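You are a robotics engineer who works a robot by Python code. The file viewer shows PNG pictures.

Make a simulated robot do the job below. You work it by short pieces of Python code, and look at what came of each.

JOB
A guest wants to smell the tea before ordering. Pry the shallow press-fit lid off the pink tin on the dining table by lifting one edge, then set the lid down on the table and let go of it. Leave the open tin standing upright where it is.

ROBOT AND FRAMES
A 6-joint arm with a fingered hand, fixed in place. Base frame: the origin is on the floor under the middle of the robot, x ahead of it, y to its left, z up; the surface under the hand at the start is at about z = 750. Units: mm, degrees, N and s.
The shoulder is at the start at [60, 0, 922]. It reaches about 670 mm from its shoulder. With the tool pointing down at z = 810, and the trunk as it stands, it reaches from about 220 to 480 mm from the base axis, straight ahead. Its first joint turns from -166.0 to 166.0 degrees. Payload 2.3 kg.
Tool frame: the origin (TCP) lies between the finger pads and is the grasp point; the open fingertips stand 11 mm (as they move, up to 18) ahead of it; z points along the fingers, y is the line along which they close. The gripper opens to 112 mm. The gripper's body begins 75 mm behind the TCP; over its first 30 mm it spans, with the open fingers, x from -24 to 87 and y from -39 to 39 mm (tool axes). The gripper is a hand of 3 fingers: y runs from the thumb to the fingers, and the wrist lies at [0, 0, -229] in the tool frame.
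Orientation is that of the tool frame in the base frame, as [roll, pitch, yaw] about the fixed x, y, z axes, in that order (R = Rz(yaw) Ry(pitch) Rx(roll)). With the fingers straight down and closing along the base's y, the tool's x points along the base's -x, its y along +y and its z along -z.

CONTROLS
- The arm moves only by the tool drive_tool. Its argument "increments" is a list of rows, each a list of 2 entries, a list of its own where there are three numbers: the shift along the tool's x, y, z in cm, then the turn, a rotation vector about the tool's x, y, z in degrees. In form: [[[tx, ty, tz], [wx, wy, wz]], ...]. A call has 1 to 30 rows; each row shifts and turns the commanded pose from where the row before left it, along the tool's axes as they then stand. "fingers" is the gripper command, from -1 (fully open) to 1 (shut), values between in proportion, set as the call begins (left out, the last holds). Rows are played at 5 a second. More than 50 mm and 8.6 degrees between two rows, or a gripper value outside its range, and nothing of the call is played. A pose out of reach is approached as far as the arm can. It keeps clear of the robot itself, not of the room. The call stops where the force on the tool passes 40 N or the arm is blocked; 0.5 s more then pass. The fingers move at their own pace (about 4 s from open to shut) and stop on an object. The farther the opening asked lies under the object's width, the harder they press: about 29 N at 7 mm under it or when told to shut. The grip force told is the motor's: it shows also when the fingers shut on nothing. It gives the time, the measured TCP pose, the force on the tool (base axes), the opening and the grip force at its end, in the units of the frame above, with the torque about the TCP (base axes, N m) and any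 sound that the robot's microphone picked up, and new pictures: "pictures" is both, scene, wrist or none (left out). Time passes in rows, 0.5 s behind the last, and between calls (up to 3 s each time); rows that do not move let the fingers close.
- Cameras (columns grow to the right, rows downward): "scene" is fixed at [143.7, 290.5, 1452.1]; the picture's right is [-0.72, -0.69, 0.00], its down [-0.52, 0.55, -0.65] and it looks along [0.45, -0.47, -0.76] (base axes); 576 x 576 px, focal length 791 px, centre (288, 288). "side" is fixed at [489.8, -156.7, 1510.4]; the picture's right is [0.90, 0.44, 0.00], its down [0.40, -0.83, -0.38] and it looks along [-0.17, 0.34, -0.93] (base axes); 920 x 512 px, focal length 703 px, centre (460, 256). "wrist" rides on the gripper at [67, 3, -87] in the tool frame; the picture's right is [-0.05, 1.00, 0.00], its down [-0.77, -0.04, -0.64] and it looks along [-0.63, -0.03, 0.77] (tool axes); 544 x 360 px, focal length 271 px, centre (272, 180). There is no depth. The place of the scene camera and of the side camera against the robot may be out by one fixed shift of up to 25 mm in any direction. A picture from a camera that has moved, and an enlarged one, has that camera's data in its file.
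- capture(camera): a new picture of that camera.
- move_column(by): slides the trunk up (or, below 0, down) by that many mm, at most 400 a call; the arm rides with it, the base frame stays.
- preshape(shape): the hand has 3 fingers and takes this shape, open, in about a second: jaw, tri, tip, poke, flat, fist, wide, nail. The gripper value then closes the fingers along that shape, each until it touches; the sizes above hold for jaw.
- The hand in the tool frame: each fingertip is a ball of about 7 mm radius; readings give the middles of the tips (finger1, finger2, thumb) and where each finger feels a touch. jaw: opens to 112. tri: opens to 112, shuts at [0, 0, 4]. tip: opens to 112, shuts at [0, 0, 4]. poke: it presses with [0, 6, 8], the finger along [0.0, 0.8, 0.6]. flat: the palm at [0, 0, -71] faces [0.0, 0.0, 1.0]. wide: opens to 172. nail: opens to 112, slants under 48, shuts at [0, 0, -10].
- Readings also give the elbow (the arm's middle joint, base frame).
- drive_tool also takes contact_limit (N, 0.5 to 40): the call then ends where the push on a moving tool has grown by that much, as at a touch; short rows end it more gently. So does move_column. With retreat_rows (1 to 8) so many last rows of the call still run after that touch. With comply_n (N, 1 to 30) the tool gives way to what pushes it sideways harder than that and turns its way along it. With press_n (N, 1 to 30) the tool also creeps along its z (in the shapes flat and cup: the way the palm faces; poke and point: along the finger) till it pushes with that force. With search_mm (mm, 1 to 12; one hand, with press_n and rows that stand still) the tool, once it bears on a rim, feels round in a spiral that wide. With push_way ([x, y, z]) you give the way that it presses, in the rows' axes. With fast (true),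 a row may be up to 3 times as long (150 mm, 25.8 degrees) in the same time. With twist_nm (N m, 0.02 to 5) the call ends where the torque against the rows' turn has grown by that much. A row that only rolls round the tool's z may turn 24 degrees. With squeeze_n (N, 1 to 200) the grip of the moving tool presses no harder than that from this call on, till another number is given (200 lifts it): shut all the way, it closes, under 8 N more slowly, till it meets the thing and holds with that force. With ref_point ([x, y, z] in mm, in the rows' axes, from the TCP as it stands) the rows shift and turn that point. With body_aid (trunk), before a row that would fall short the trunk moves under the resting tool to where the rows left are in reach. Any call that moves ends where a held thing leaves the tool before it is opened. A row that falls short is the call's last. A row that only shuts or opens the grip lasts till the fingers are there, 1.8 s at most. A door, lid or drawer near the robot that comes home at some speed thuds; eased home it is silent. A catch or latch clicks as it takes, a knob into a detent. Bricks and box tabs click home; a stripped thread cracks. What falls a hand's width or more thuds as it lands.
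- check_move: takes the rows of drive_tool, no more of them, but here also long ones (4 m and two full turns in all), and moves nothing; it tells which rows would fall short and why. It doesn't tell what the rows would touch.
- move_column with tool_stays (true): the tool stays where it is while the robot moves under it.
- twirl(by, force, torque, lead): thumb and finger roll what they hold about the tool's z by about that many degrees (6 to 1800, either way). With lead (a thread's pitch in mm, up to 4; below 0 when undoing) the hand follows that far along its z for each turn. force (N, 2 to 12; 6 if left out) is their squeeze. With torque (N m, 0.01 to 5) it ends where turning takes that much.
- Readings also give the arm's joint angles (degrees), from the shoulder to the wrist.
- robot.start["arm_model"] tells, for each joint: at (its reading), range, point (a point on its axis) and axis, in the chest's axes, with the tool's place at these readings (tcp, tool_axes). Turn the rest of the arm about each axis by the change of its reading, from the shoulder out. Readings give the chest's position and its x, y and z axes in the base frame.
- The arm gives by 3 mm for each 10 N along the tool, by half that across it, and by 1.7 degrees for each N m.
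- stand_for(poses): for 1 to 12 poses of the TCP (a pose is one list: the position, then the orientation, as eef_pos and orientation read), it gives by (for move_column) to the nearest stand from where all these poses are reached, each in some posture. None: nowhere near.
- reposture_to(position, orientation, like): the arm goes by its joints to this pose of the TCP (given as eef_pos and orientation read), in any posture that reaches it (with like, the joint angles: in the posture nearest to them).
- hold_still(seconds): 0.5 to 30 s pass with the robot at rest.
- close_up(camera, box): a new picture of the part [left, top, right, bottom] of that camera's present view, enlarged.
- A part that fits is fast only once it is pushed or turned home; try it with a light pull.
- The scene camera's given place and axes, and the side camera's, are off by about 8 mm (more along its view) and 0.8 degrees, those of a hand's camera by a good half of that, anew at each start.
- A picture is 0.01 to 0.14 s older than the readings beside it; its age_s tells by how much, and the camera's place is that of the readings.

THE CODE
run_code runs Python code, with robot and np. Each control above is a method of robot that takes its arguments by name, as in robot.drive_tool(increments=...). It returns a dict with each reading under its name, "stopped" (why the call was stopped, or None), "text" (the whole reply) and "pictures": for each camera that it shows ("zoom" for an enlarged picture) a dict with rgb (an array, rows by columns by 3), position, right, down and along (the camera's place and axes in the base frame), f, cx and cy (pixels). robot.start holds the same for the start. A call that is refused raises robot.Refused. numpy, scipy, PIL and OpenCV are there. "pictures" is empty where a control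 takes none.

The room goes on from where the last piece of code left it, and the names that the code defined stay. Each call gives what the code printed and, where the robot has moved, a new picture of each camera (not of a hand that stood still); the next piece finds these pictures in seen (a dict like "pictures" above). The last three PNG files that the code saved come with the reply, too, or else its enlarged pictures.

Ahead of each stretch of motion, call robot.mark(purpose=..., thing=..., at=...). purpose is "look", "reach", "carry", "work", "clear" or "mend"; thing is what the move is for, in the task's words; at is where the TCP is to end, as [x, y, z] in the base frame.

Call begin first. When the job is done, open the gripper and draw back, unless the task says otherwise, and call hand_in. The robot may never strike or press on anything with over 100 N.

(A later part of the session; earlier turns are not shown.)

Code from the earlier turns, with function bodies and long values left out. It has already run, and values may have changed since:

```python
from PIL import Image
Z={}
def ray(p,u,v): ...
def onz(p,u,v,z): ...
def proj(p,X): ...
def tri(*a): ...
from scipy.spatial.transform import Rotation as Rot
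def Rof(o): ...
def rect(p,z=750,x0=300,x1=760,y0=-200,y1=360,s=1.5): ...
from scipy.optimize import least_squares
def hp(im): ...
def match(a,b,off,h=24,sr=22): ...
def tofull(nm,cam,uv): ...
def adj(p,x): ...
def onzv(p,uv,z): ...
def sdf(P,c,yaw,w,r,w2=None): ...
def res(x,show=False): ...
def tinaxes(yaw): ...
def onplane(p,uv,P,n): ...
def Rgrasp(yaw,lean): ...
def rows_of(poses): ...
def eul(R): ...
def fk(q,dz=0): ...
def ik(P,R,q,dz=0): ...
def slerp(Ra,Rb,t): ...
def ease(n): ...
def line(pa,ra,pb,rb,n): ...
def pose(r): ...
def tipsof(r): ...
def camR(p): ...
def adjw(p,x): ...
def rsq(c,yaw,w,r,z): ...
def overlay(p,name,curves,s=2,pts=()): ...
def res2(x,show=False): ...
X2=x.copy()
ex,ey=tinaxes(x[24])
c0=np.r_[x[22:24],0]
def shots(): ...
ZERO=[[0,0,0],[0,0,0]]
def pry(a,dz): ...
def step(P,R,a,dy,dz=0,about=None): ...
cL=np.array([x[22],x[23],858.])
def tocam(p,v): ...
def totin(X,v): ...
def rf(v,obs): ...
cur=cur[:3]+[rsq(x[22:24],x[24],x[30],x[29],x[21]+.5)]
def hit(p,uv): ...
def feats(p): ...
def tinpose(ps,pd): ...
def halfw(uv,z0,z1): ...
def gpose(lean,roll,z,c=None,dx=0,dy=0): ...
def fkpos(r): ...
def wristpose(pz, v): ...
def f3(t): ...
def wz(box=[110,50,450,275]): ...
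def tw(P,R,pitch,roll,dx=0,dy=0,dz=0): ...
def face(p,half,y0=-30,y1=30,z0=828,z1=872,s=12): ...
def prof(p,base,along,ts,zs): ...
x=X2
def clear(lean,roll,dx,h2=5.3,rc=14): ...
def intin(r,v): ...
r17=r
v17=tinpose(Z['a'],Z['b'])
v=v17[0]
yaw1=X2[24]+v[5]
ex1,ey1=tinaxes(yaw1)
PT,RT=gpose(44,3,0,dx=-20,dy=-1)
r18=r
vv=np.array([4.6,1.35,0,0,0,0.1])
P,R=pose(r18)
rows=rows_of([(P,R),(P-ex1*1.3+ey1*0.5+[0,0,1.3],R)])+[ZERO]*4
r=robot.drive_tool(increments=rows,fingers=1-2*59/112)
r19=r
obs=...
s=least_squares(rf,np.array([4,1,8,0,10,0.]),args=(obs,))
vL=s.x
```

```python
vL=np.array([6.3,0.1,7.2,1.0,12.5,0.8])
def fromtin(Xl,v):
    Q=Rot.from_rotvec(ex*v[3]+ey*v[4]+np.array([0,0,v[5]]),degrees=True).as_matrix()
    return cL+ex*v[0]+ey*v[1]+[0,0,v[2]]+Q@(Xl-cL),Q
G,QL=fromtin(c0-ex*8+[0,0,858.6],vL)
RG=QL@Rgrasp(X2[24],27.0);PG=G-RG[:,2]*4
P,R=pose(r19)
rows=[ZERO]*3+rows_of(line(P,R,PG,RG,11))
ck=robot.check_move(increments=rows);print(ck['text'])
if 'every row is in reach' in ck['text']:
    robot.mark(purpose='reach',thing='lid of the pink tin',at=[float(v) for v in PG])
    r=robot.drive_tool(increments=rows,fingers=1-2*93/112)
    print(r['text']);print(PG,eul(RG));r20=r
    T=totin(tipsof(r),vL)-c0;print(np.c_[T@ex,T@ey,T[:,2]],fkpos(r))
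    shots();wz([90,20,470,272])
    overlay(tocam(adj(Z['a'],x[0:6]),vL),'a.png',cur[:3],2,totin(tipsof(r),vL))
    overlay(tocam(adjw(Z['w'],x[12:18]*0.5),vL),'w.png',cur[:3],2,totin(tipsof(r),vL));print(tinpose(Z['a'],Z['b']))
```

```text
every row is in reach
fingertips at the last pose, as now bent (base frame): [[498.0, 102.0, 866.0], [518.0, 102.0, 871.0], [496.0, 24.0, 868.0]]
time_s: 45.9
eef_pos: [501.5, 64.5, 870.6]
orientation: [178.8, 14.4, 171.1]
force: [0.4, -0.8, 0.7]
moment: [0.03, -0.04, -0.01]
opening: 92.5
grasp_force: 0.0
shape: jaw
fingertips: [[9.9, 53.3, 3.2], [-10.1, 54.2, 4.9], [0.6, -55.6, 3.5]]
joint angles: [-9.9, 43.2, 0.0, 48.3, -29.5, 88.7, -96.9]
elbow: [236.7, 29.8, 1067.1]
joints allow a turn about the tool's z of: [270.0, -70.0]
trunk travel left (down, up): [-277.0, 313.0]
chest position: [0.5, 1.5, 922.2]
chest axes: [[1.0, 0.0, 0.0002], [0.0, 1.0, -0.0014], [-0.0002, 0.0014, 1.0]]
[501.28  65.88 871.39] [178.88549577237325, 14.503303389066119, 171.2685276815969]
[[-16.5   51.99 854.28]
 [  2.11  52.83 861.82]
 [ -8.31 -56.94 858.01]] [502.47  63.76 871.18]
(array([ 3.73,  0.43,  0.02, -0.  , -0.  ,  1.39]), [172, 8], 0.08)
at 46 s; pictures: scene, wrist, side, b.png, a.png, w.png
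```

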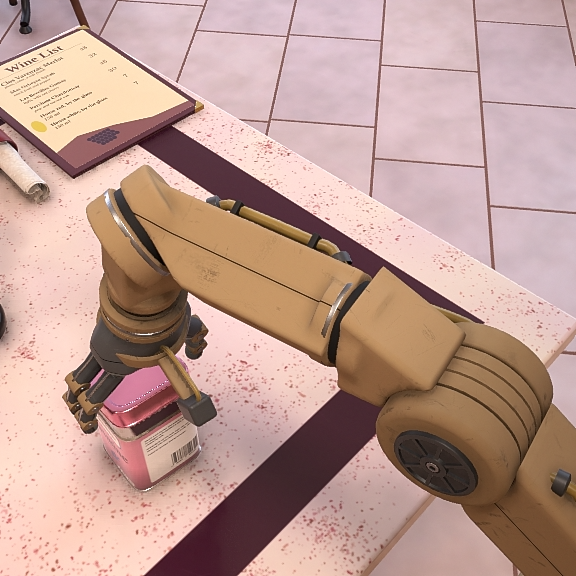

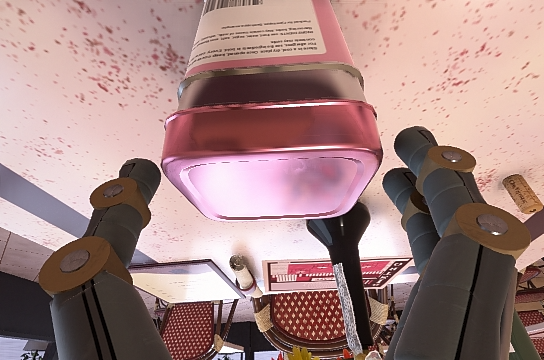

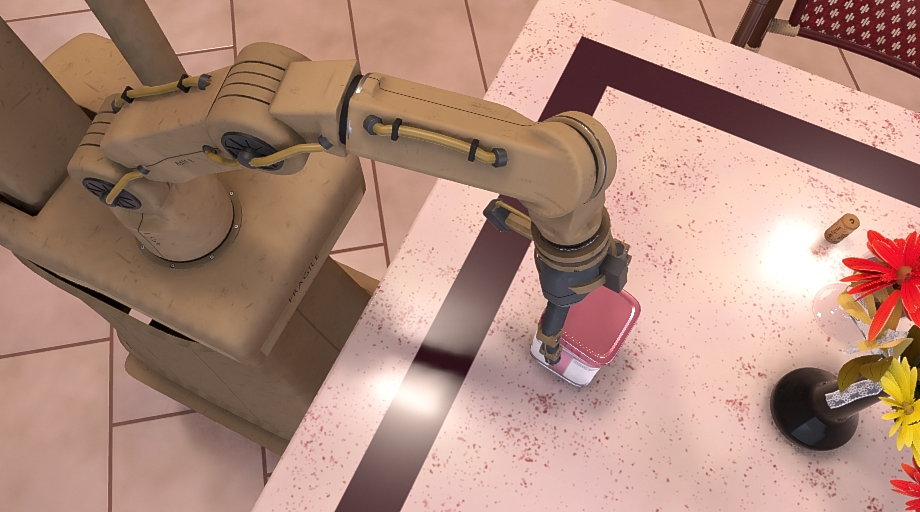

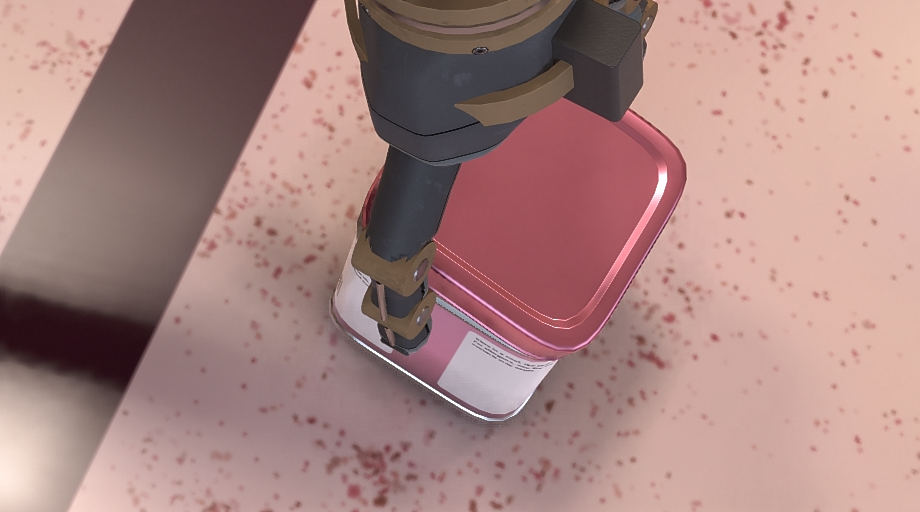

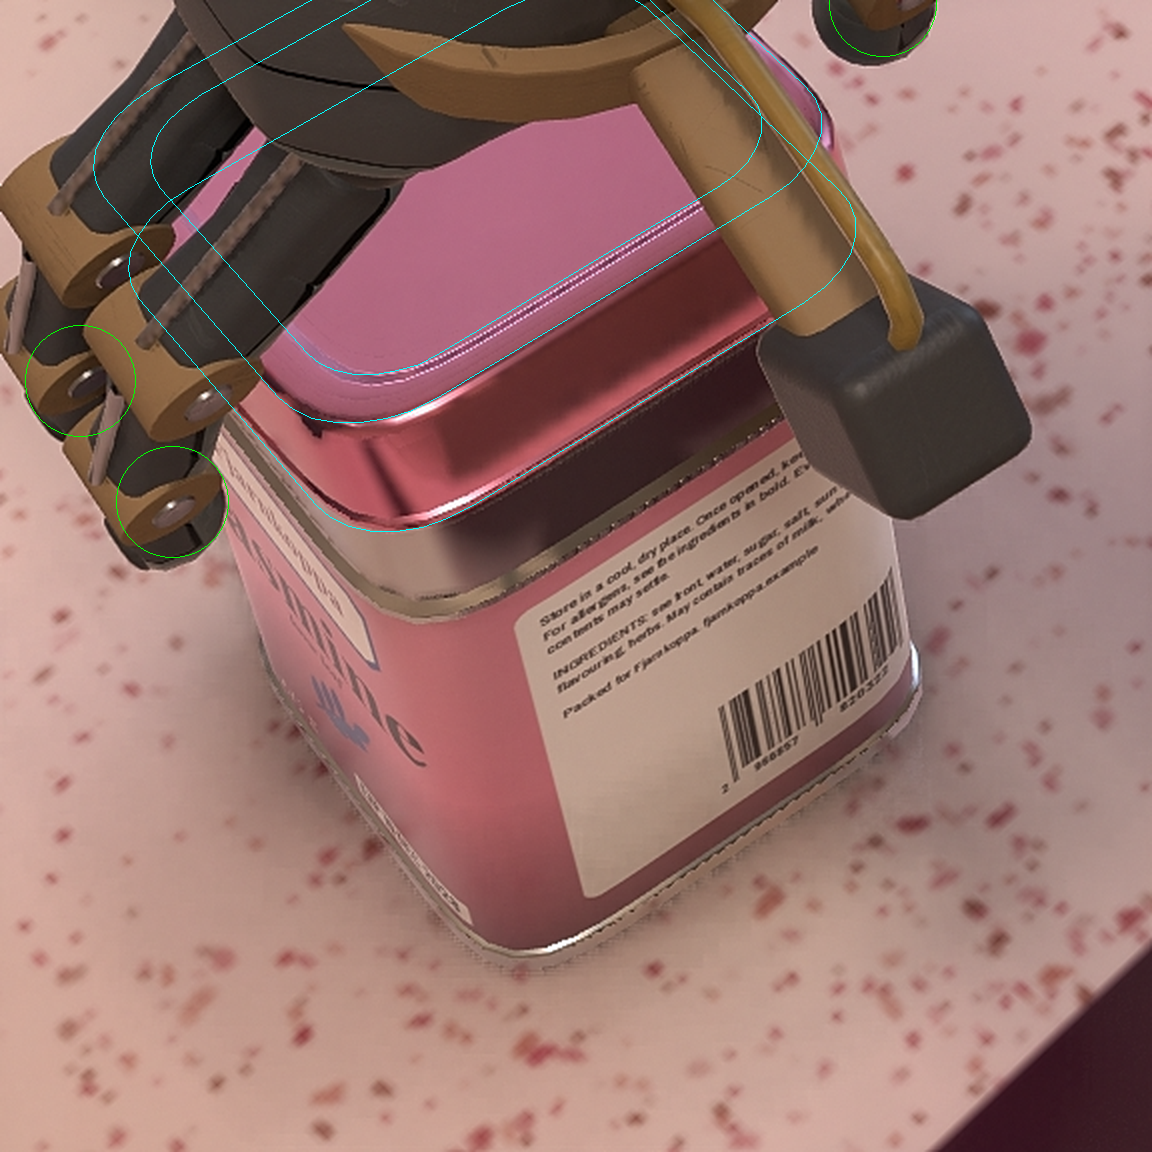

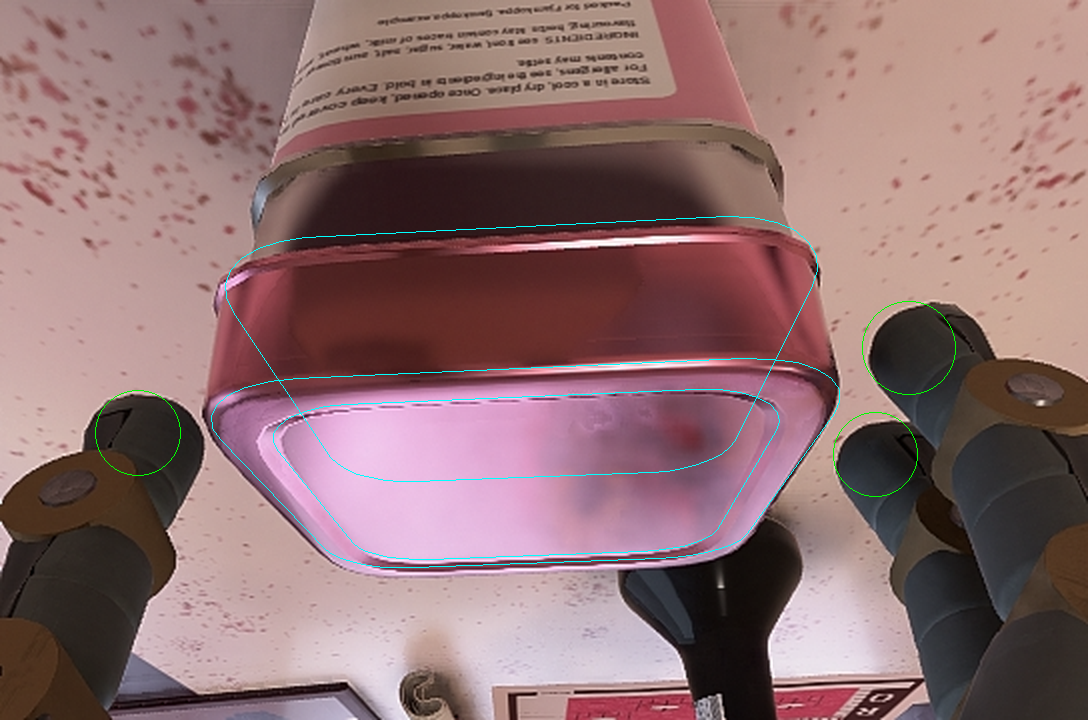

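```python
P,R=pose(r20)
rows=rows_of([(P,R),(P+ey1*1.2+[0,0,1.0],R)])+[ZERO]*5
r=robot.drive_tool(increments=rows,fingers=1-2*66/112,squeeze_n=12)
print(r['text']);r21=r;print(intin(r,vL))
if r['stopped'] is None and 70<r['opening']<79:
    P,R=pose(r)
    ps=[tw(P,R,*q) for q in [(0,0,0,0,0),(0,0,0,0,1),(0.8,0,0,0,3.2),(2.2,-0.2,0,0,6),(3.5,-0.4,0,0,8.5),(4,-0.5,0,0,10)]]
    robot.mark(purpose='carry',thing='lid of the pink tin',at=[480.,-45.,765.])
    r=robot.drive_tool(increments=rows_of(ps));print(r['text']);r22=r
shots();wz([90,0,470,252]);print(tinpose(Z['a'],Z['b']))
```

```text
time_s: 47.2
eef_pos: [501.9, 67.0, 872.4]
orientation: [178.8, 14.4, 171.1]
force: [-1.1, 0.5, 1.0]
mean force: [-0.6, -0.06, 0.62]
moment: [-0.01, -0.01, 0.03]
opening: 77.0
grasp_force: 11.4
shape: jaw
fingertips: [[10.2, 44.1, 4.9], [-10.4, 44.1, 4.3], [0.6, -46.2, 3.6]]
touch: [[9.6, 40.3, 5.5], [-9.9, 39.6, 5.1], [-0.5, -41.9, 3.2]]
joint angles: [-10.1, 43.4, 0.0, 47.5, -29.8, 89.3, -97.0]
elbow: [236.7, 29.8, 1067.1]
joints allow a turn about the tool's z of: [270.0, -70.0]
trunk travel left (down, up): [-277.0, 313.0]
chest position: [0.3, 1.5, 922.2]
chest axes: [[1.0, 0.0, 0.0003], [0.0, 1.0, -0.0014], [-0.0003, 0.0014, 1.0]]
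[[-16.4  45.4 854.3 -15.6  41.6 854.1]
 [  1.7  45.3 864.2   1.6  40.8 863.2]
 [ -8.6 -45.  859.7  -7.8 -40.7 860.5]]
time_s: 48.5
eef_pos: [501.9, 67.4, 881.2]
orientation: [179.1, 18.6, 171.2]
force: [0.3, -0.1, 0.3]
moment: [-0.03, 0.03, 0.01]
opening: 76.6
grasp_force: 11.5
shape: jaw
fingertips: [[10.2, 44.1, 4.9], [-10.4, 44.1, 4.3], [-0.6, -46.7, 4.3]]
touch: [[9.3, 40.6, 5.4], [-10.6, 40.4, 4.8], [0.2, -42.0, 3.2]]
joint angles: [-11.1, 37.7, 0.0, 56.5, -28.5, 80.5, -91.9]
elbow: [222.8, 32.8, 1085.3]
joints allow a turn about the tool's z of: [260.0, -80.0]
trunk travel left (down, up): [-277.0, 313.0]
chest position: [0.4, 1.5, 922.2]
chest axes: [[1.0, 0.0, 0.0002], [0.0, 1.0, -0.0014], [-0.0002, 0.0014, 1.0]]
(array([3.93, 0.32, 0.02, 0.01, 0.01, 1.63]), [160, 10], 0.06)
at 49 s; pictures: scene, wrist, side, a.png, b.png, w.png
```

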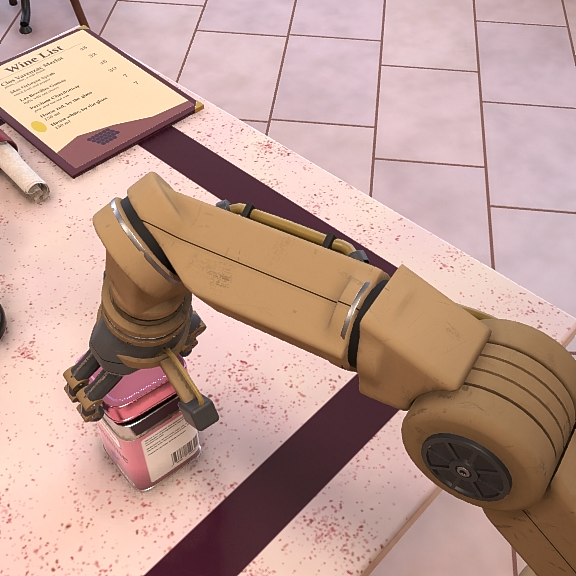

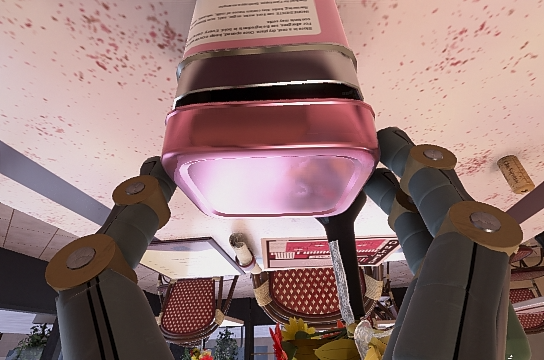

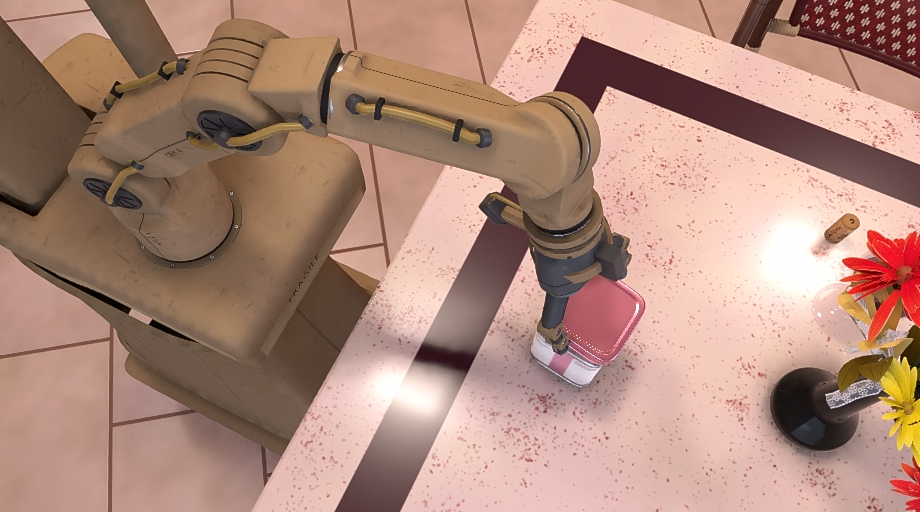

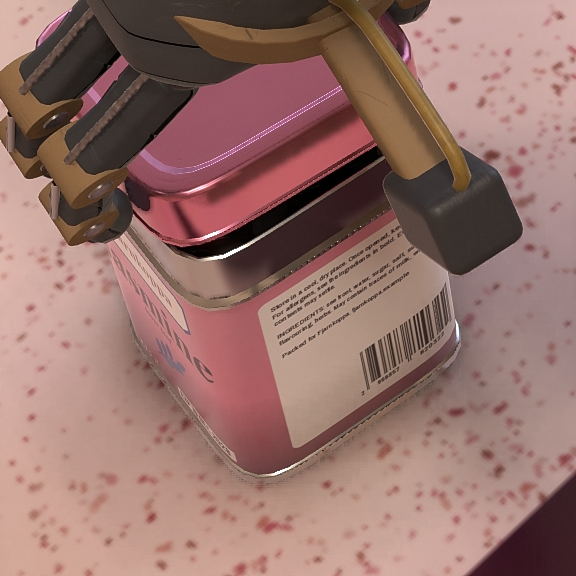

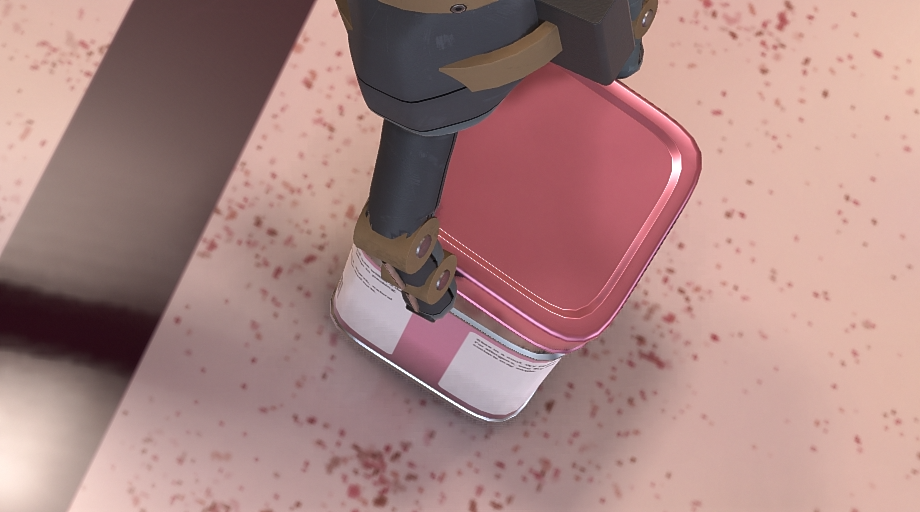

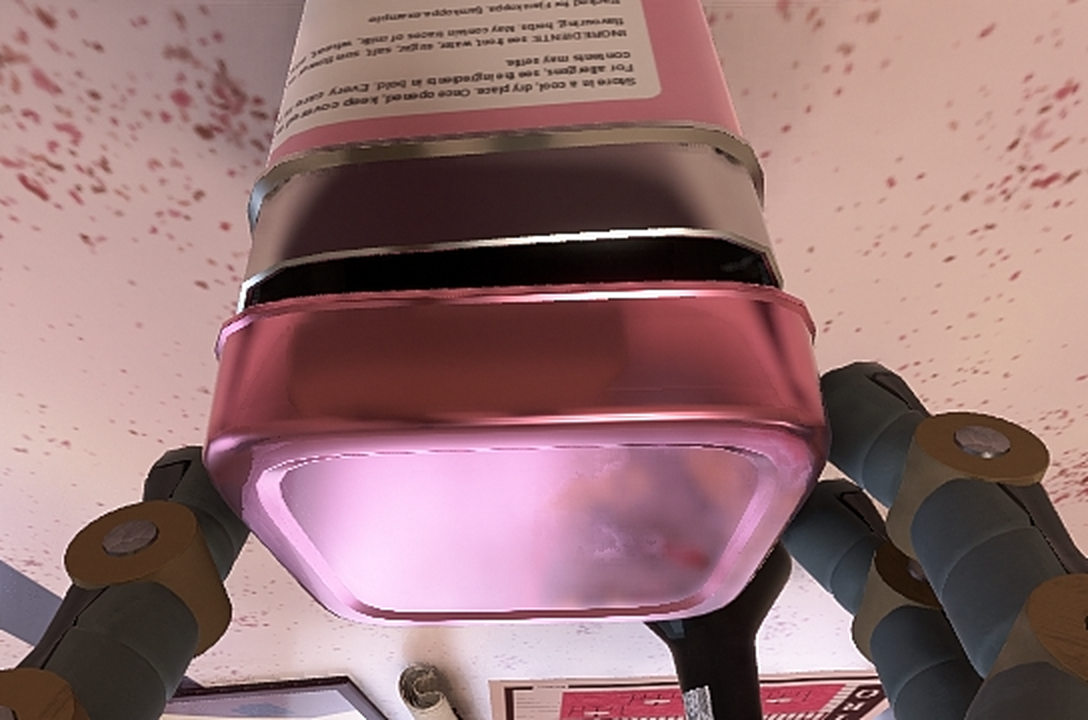

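```python
from scipy.interpolate import PchipInterpolator
P,R=pose(r22)
RE=Rgrasp(-9,27.0);PE=np.array([505,-72,776.])
W=np.array([P,P+[0,0,14],P+[0,-12,27],P+[1,-55,33],P+[2,-105,22],[505,-66,868],[505,-72,825],PE])
sv=np.r_[0,np.cumsum(np.linalg.norm(np.diff(W,axis=0),axis=1))];f=PchipInterpolator(sv/sv[-1],W)
ps=[(f(t),slerp(R,RE,min(1,t/0.2))) for t in ease(16)]
q=np.array(r22['joint angles'])
for p_,r_ in ps[::2]+[(PE-[0,0,13],RE)]:
    q,e=ik(p_,r_,q);print(p_,q,round(e,1))
rows=rows_of(ps);ck=robot.check_move(increments=rows);print(ck['text'])
if 'every row is in reach' in ck['text'] and q[5]>15:
    robot.mark(purpose='carry',thing='lid of the pink tin',at=[505.,-72.,766.])
    r=robot.drive_tool(increments=rows);print(r['text']);r23=r
    if r['stopped'] is None:
        P,R=pose(r)
        r=robot.drive_tool(increments=rows_of([(P-[0,0,d],R) for d in (0,3,5.5,7.5,9,10.5,12,13.5,15)]),contact_limit=2.5);print(r['text']);r24=r;print(tipsof(r))
    wz([90,50,470,302])
```

```text
[501.9  67.4 881.2] [-11.54  37.84   0.    56.73 -28.85  80.09 -91.21] 0.0
[501.9   67.4  891.64] [-11.97  36.04   0.    57.64 -29.57  79.48 -90.29] 0.0
[501.95  49.5  909.88] [-10.42  29.91   0.    65.05 -29.1   72.67 -88.29] 0.0
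[503.03   6.01 913.97] [ -3.81  26.21   0.    71.   -25.11  66.31 -92.8 ] 0.0
[504.04 -41.98 900.75] [   4.24   26.63    0.     73.87  -19.38   61.52 -100.67] 0.0
[505.   -68.33 857.9 ] [   8.59   29.27    0.     81.16  -13.36   49.52 -102.39] 0.0
[505.  -72.  814.7] [   9.2    32.83    0.     87.25   -9.76   38.15 -100.07] 0.0
[505.   -72.   786.09] [  9.2   35.97   0.    90.09  -7.88  31.16 -98.22] 0.0
[505. -72. 776.] [  9.2   37.23   0.    90.84  -7.25  28.81 -97.61] 0.0
[505. -72. 763.] [  9.21  38.96   0.    91.63  -6.47  25.88 -96.86] 0.0
every row is in reach
fingertips at the last pose, as now bent (base frame): [[505.0, -29.0, 768.0], [522.0, -32.0, 777.0], [499.0, -120.0, 774.0]]
time_s: 52.0
eef_pos: [503.6, -72.8, 777.7]
orientation: [-179.8, 27.0, 171.1]
force: [-0.6, -0.1, 0.4]
moment: [-0.02, -0.04, 0.01]
opening: 76.5
grasp_force: 11.6
shape: jaw
fingertips: [[10.2, 44.1, 4.9], [-10.4, 44.1, 4.3], [-0.6, -46.7, 4.3]]
touch: [[9.6, 40.1, 5.2], [-9.9, 40.0, 4.8], [0.1, -41.7, 3.3]]
joint angles: [9.4, 36.9, 0.0, 91.0, -7.2, 29.1, -97.9]
elbow: [220.1, -26.5, 1089.3]
joints allow a turn about the tool's z of: [270.0, -70.0]
trunk travel left (down, up): [-277.0, 313.0]
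chest position: [0.4, 1.1, 922.2]
chest axes: [[1.0, 0.0, 0.0002], [0.0, 1.0, -0.001], [-0.0002, 0.001, 1.0]]
time_s: 53.9
eef_pos: [505.0, -74.0, 766.7]
orientation: [-179.9, 27.0, 171.1]
force: [-1.0, -0.3, 0.4]
moment: [-0.02, -0.01, -0.01]
opening: 76.2
grasp_force: 12.1
shape: jaw
fingertips: [[10.2, 44.1, 4.9], [-10.4, 44.1, 4.3], [-0.6, -46.7, 4.3]]
touch: [[8.8, 39.9, 4.6], [-9.9, 40.0, 4.9], [0.0, -42.2, 3.2]]
joint angles: [9.6, 38.4, 0.0, 91.3, -6.5, 27.0, -97.7]
elbow: [224.7, -27.3, 1081.2]
joints allow a turn about the tool's z of: [270.0, -70.0]
trunk travel left (down, up): [-277.0, 313.0]
chest position: [0.4, 1.1, 922.2]
chest axes: [[1.0, 0.0, 0.0002], [0.0, 1.0, -0.001], [-0.0002, 0.001, 1.0]]
stopped in row 7: the force on the tool changed by as much as was asked; the commanded pose now lies on the row's line, as far along as the tool got
[[ 505.07  -29.38  757.63]
 [ 522.94  -32.18  767.52]
 [ 500.19 -120.52  763.21]]
at 54 s; pictures: scene, wrist, side, w.png
```

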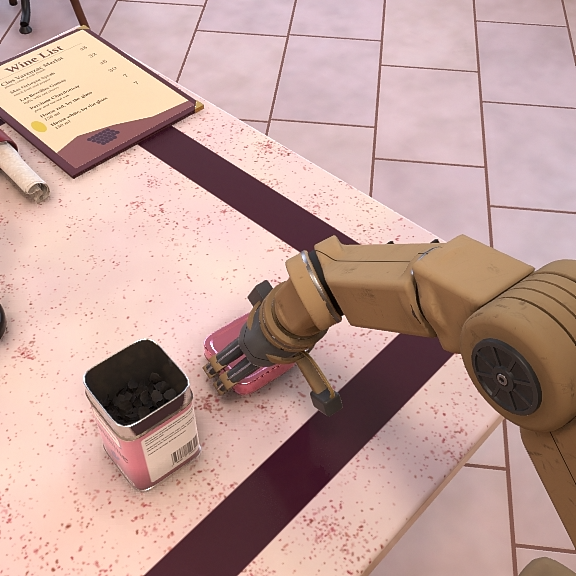

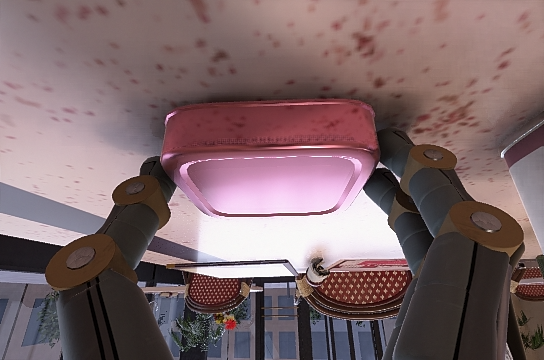

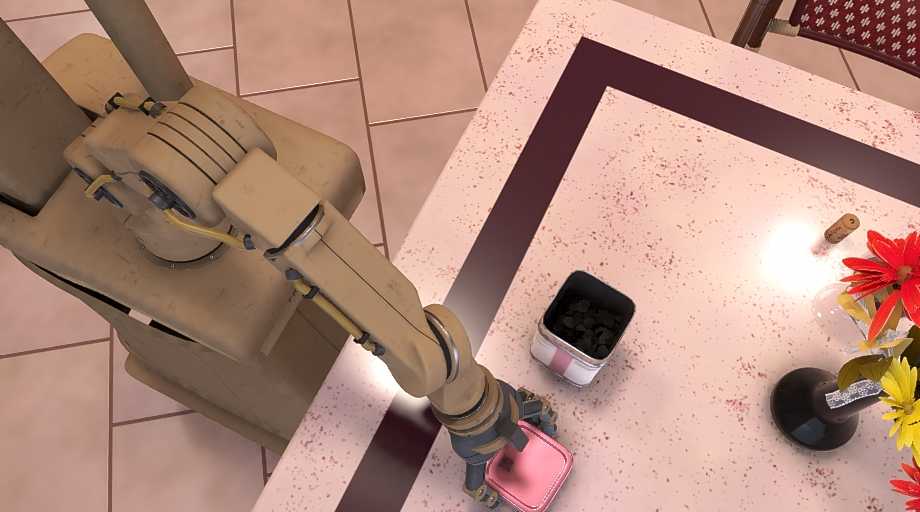

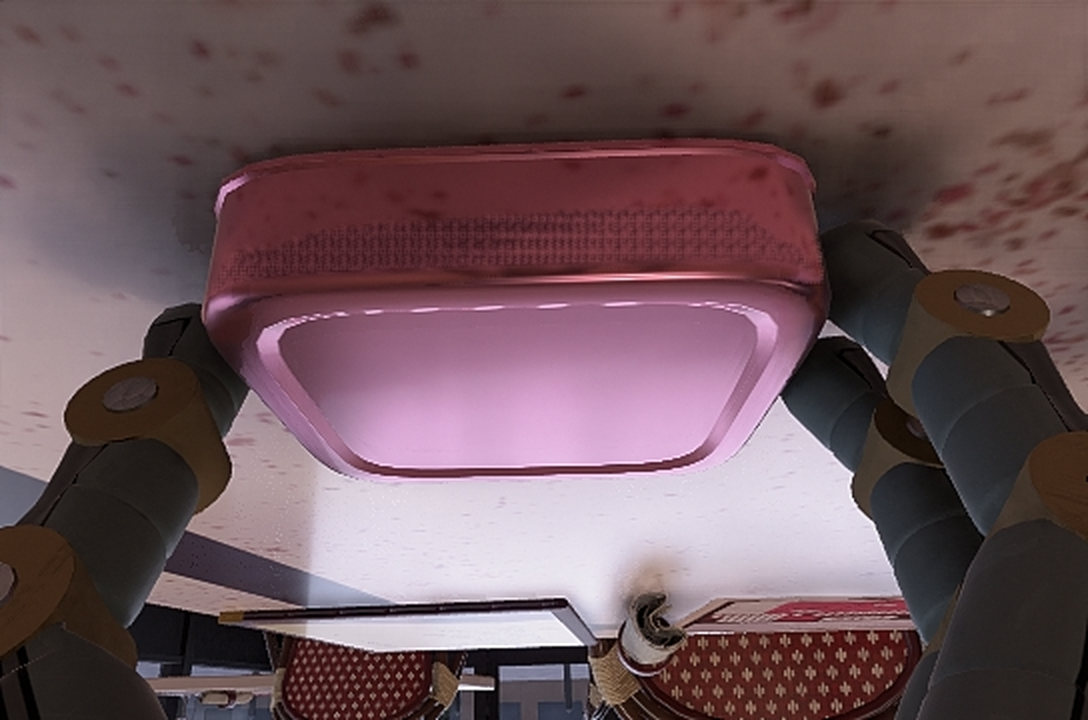

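```python
P,R=pose(r24);PF=np.array([435.,-70,905])
robot.mark(purpose='clear',thing='lid of the pink tin',at=[float(v) for v in PF])
r=robot.drive_tool(increments=[ZERO]*3+rows_of(line(P,R,PF,Rgrasp(-9,18),10)),fingers=-1);print(r['text'])
shots();print(tinpose(Z['a'],Z['b']))
for nm,cam,box in [('a','scene',[60,270,330,540]),('b','side',[400,250,720,512])]:
    Image.fromarray(robot.close_up(camera=cam,box=box)['pictures']['zoom']['rgb']).save(nm+'.png')
```

```text
time_s: 57.9
eef_pos: [433.1, -71.2, 907.4]
orientation: [-179.9, 18.1, 171.0]
force: [0.0, -0.9, 0.3]
moment: [0.02, 0.02, -0.01]
opening: 112.2
grasp_force: 0.0
shape: jaw
fingertips: [[10.0, 63.6, 4.9], [-9.8, 63.1, 4.7], [0.8, -62.7, 4.8]]
joint angles: [11.2, 17.2, 0.0, 83.1, -19.5, 72.6, -112.5]
elbow: [153.9, -18.1, 1130.1]
joints allow a turn about the tool's z of: [280.0, -60.0]
trunk travel left (down, up): [-277.0, 313.0]
chest position: [0.2, 1.1, 922.2]
chest axes: [[1.0, 0.0, 0.0004], [0.0, 1.0, -0.001], [-0.0004, 0.001, 1.0]]
(array([3.94, 0.32, 0.02, 0.02, 0.02, 1.64]), [197, 12], 0.07)
at 58 s; pictures: scene, wrist, side, a.png, b.png
```

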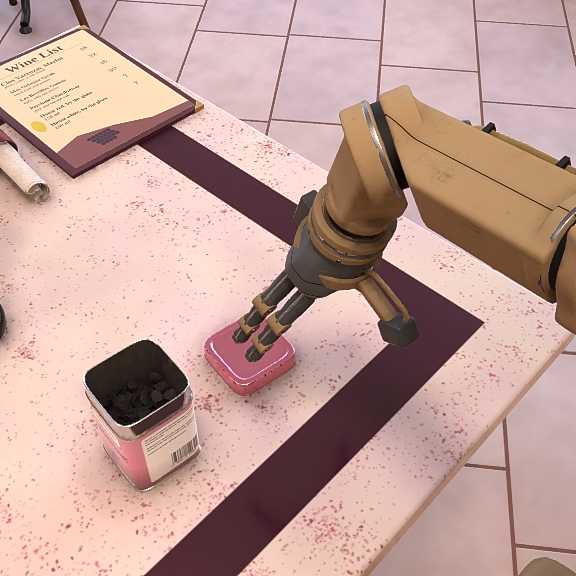

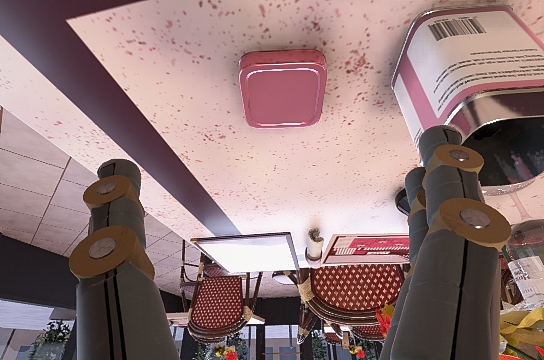

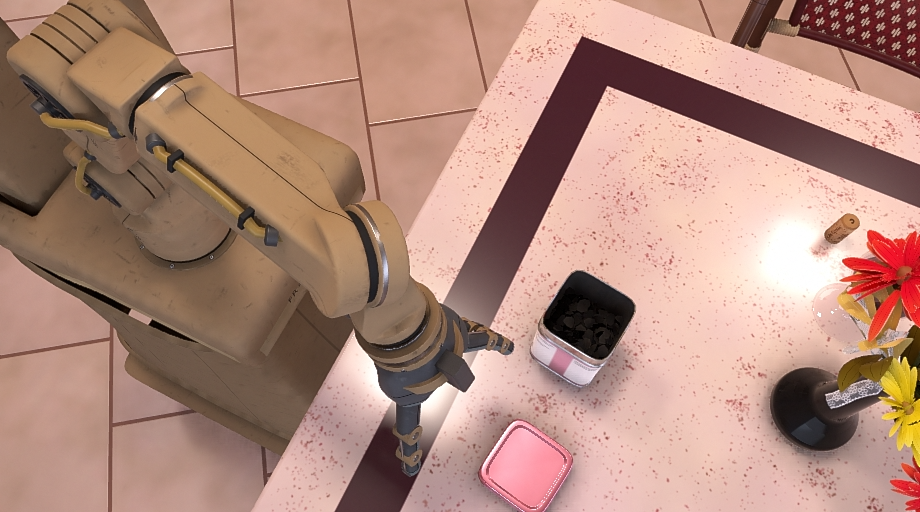

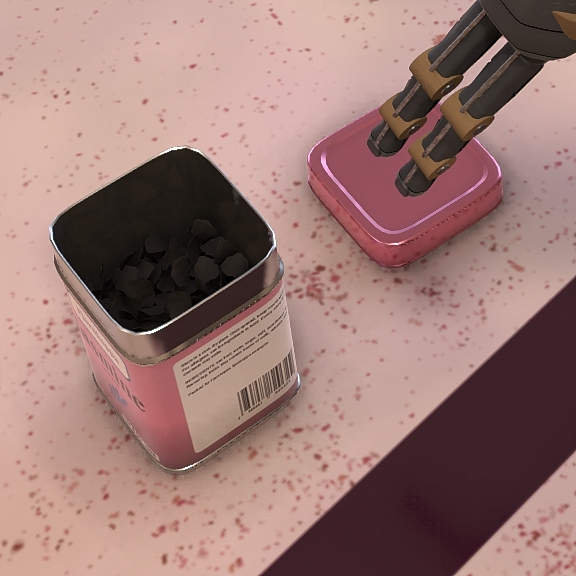

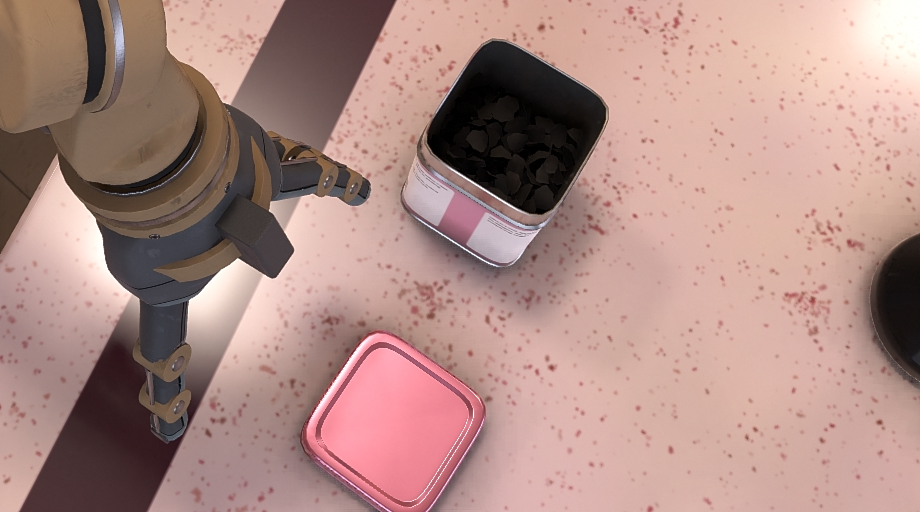

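Request:
hand_in()

```text
Handed in.
```

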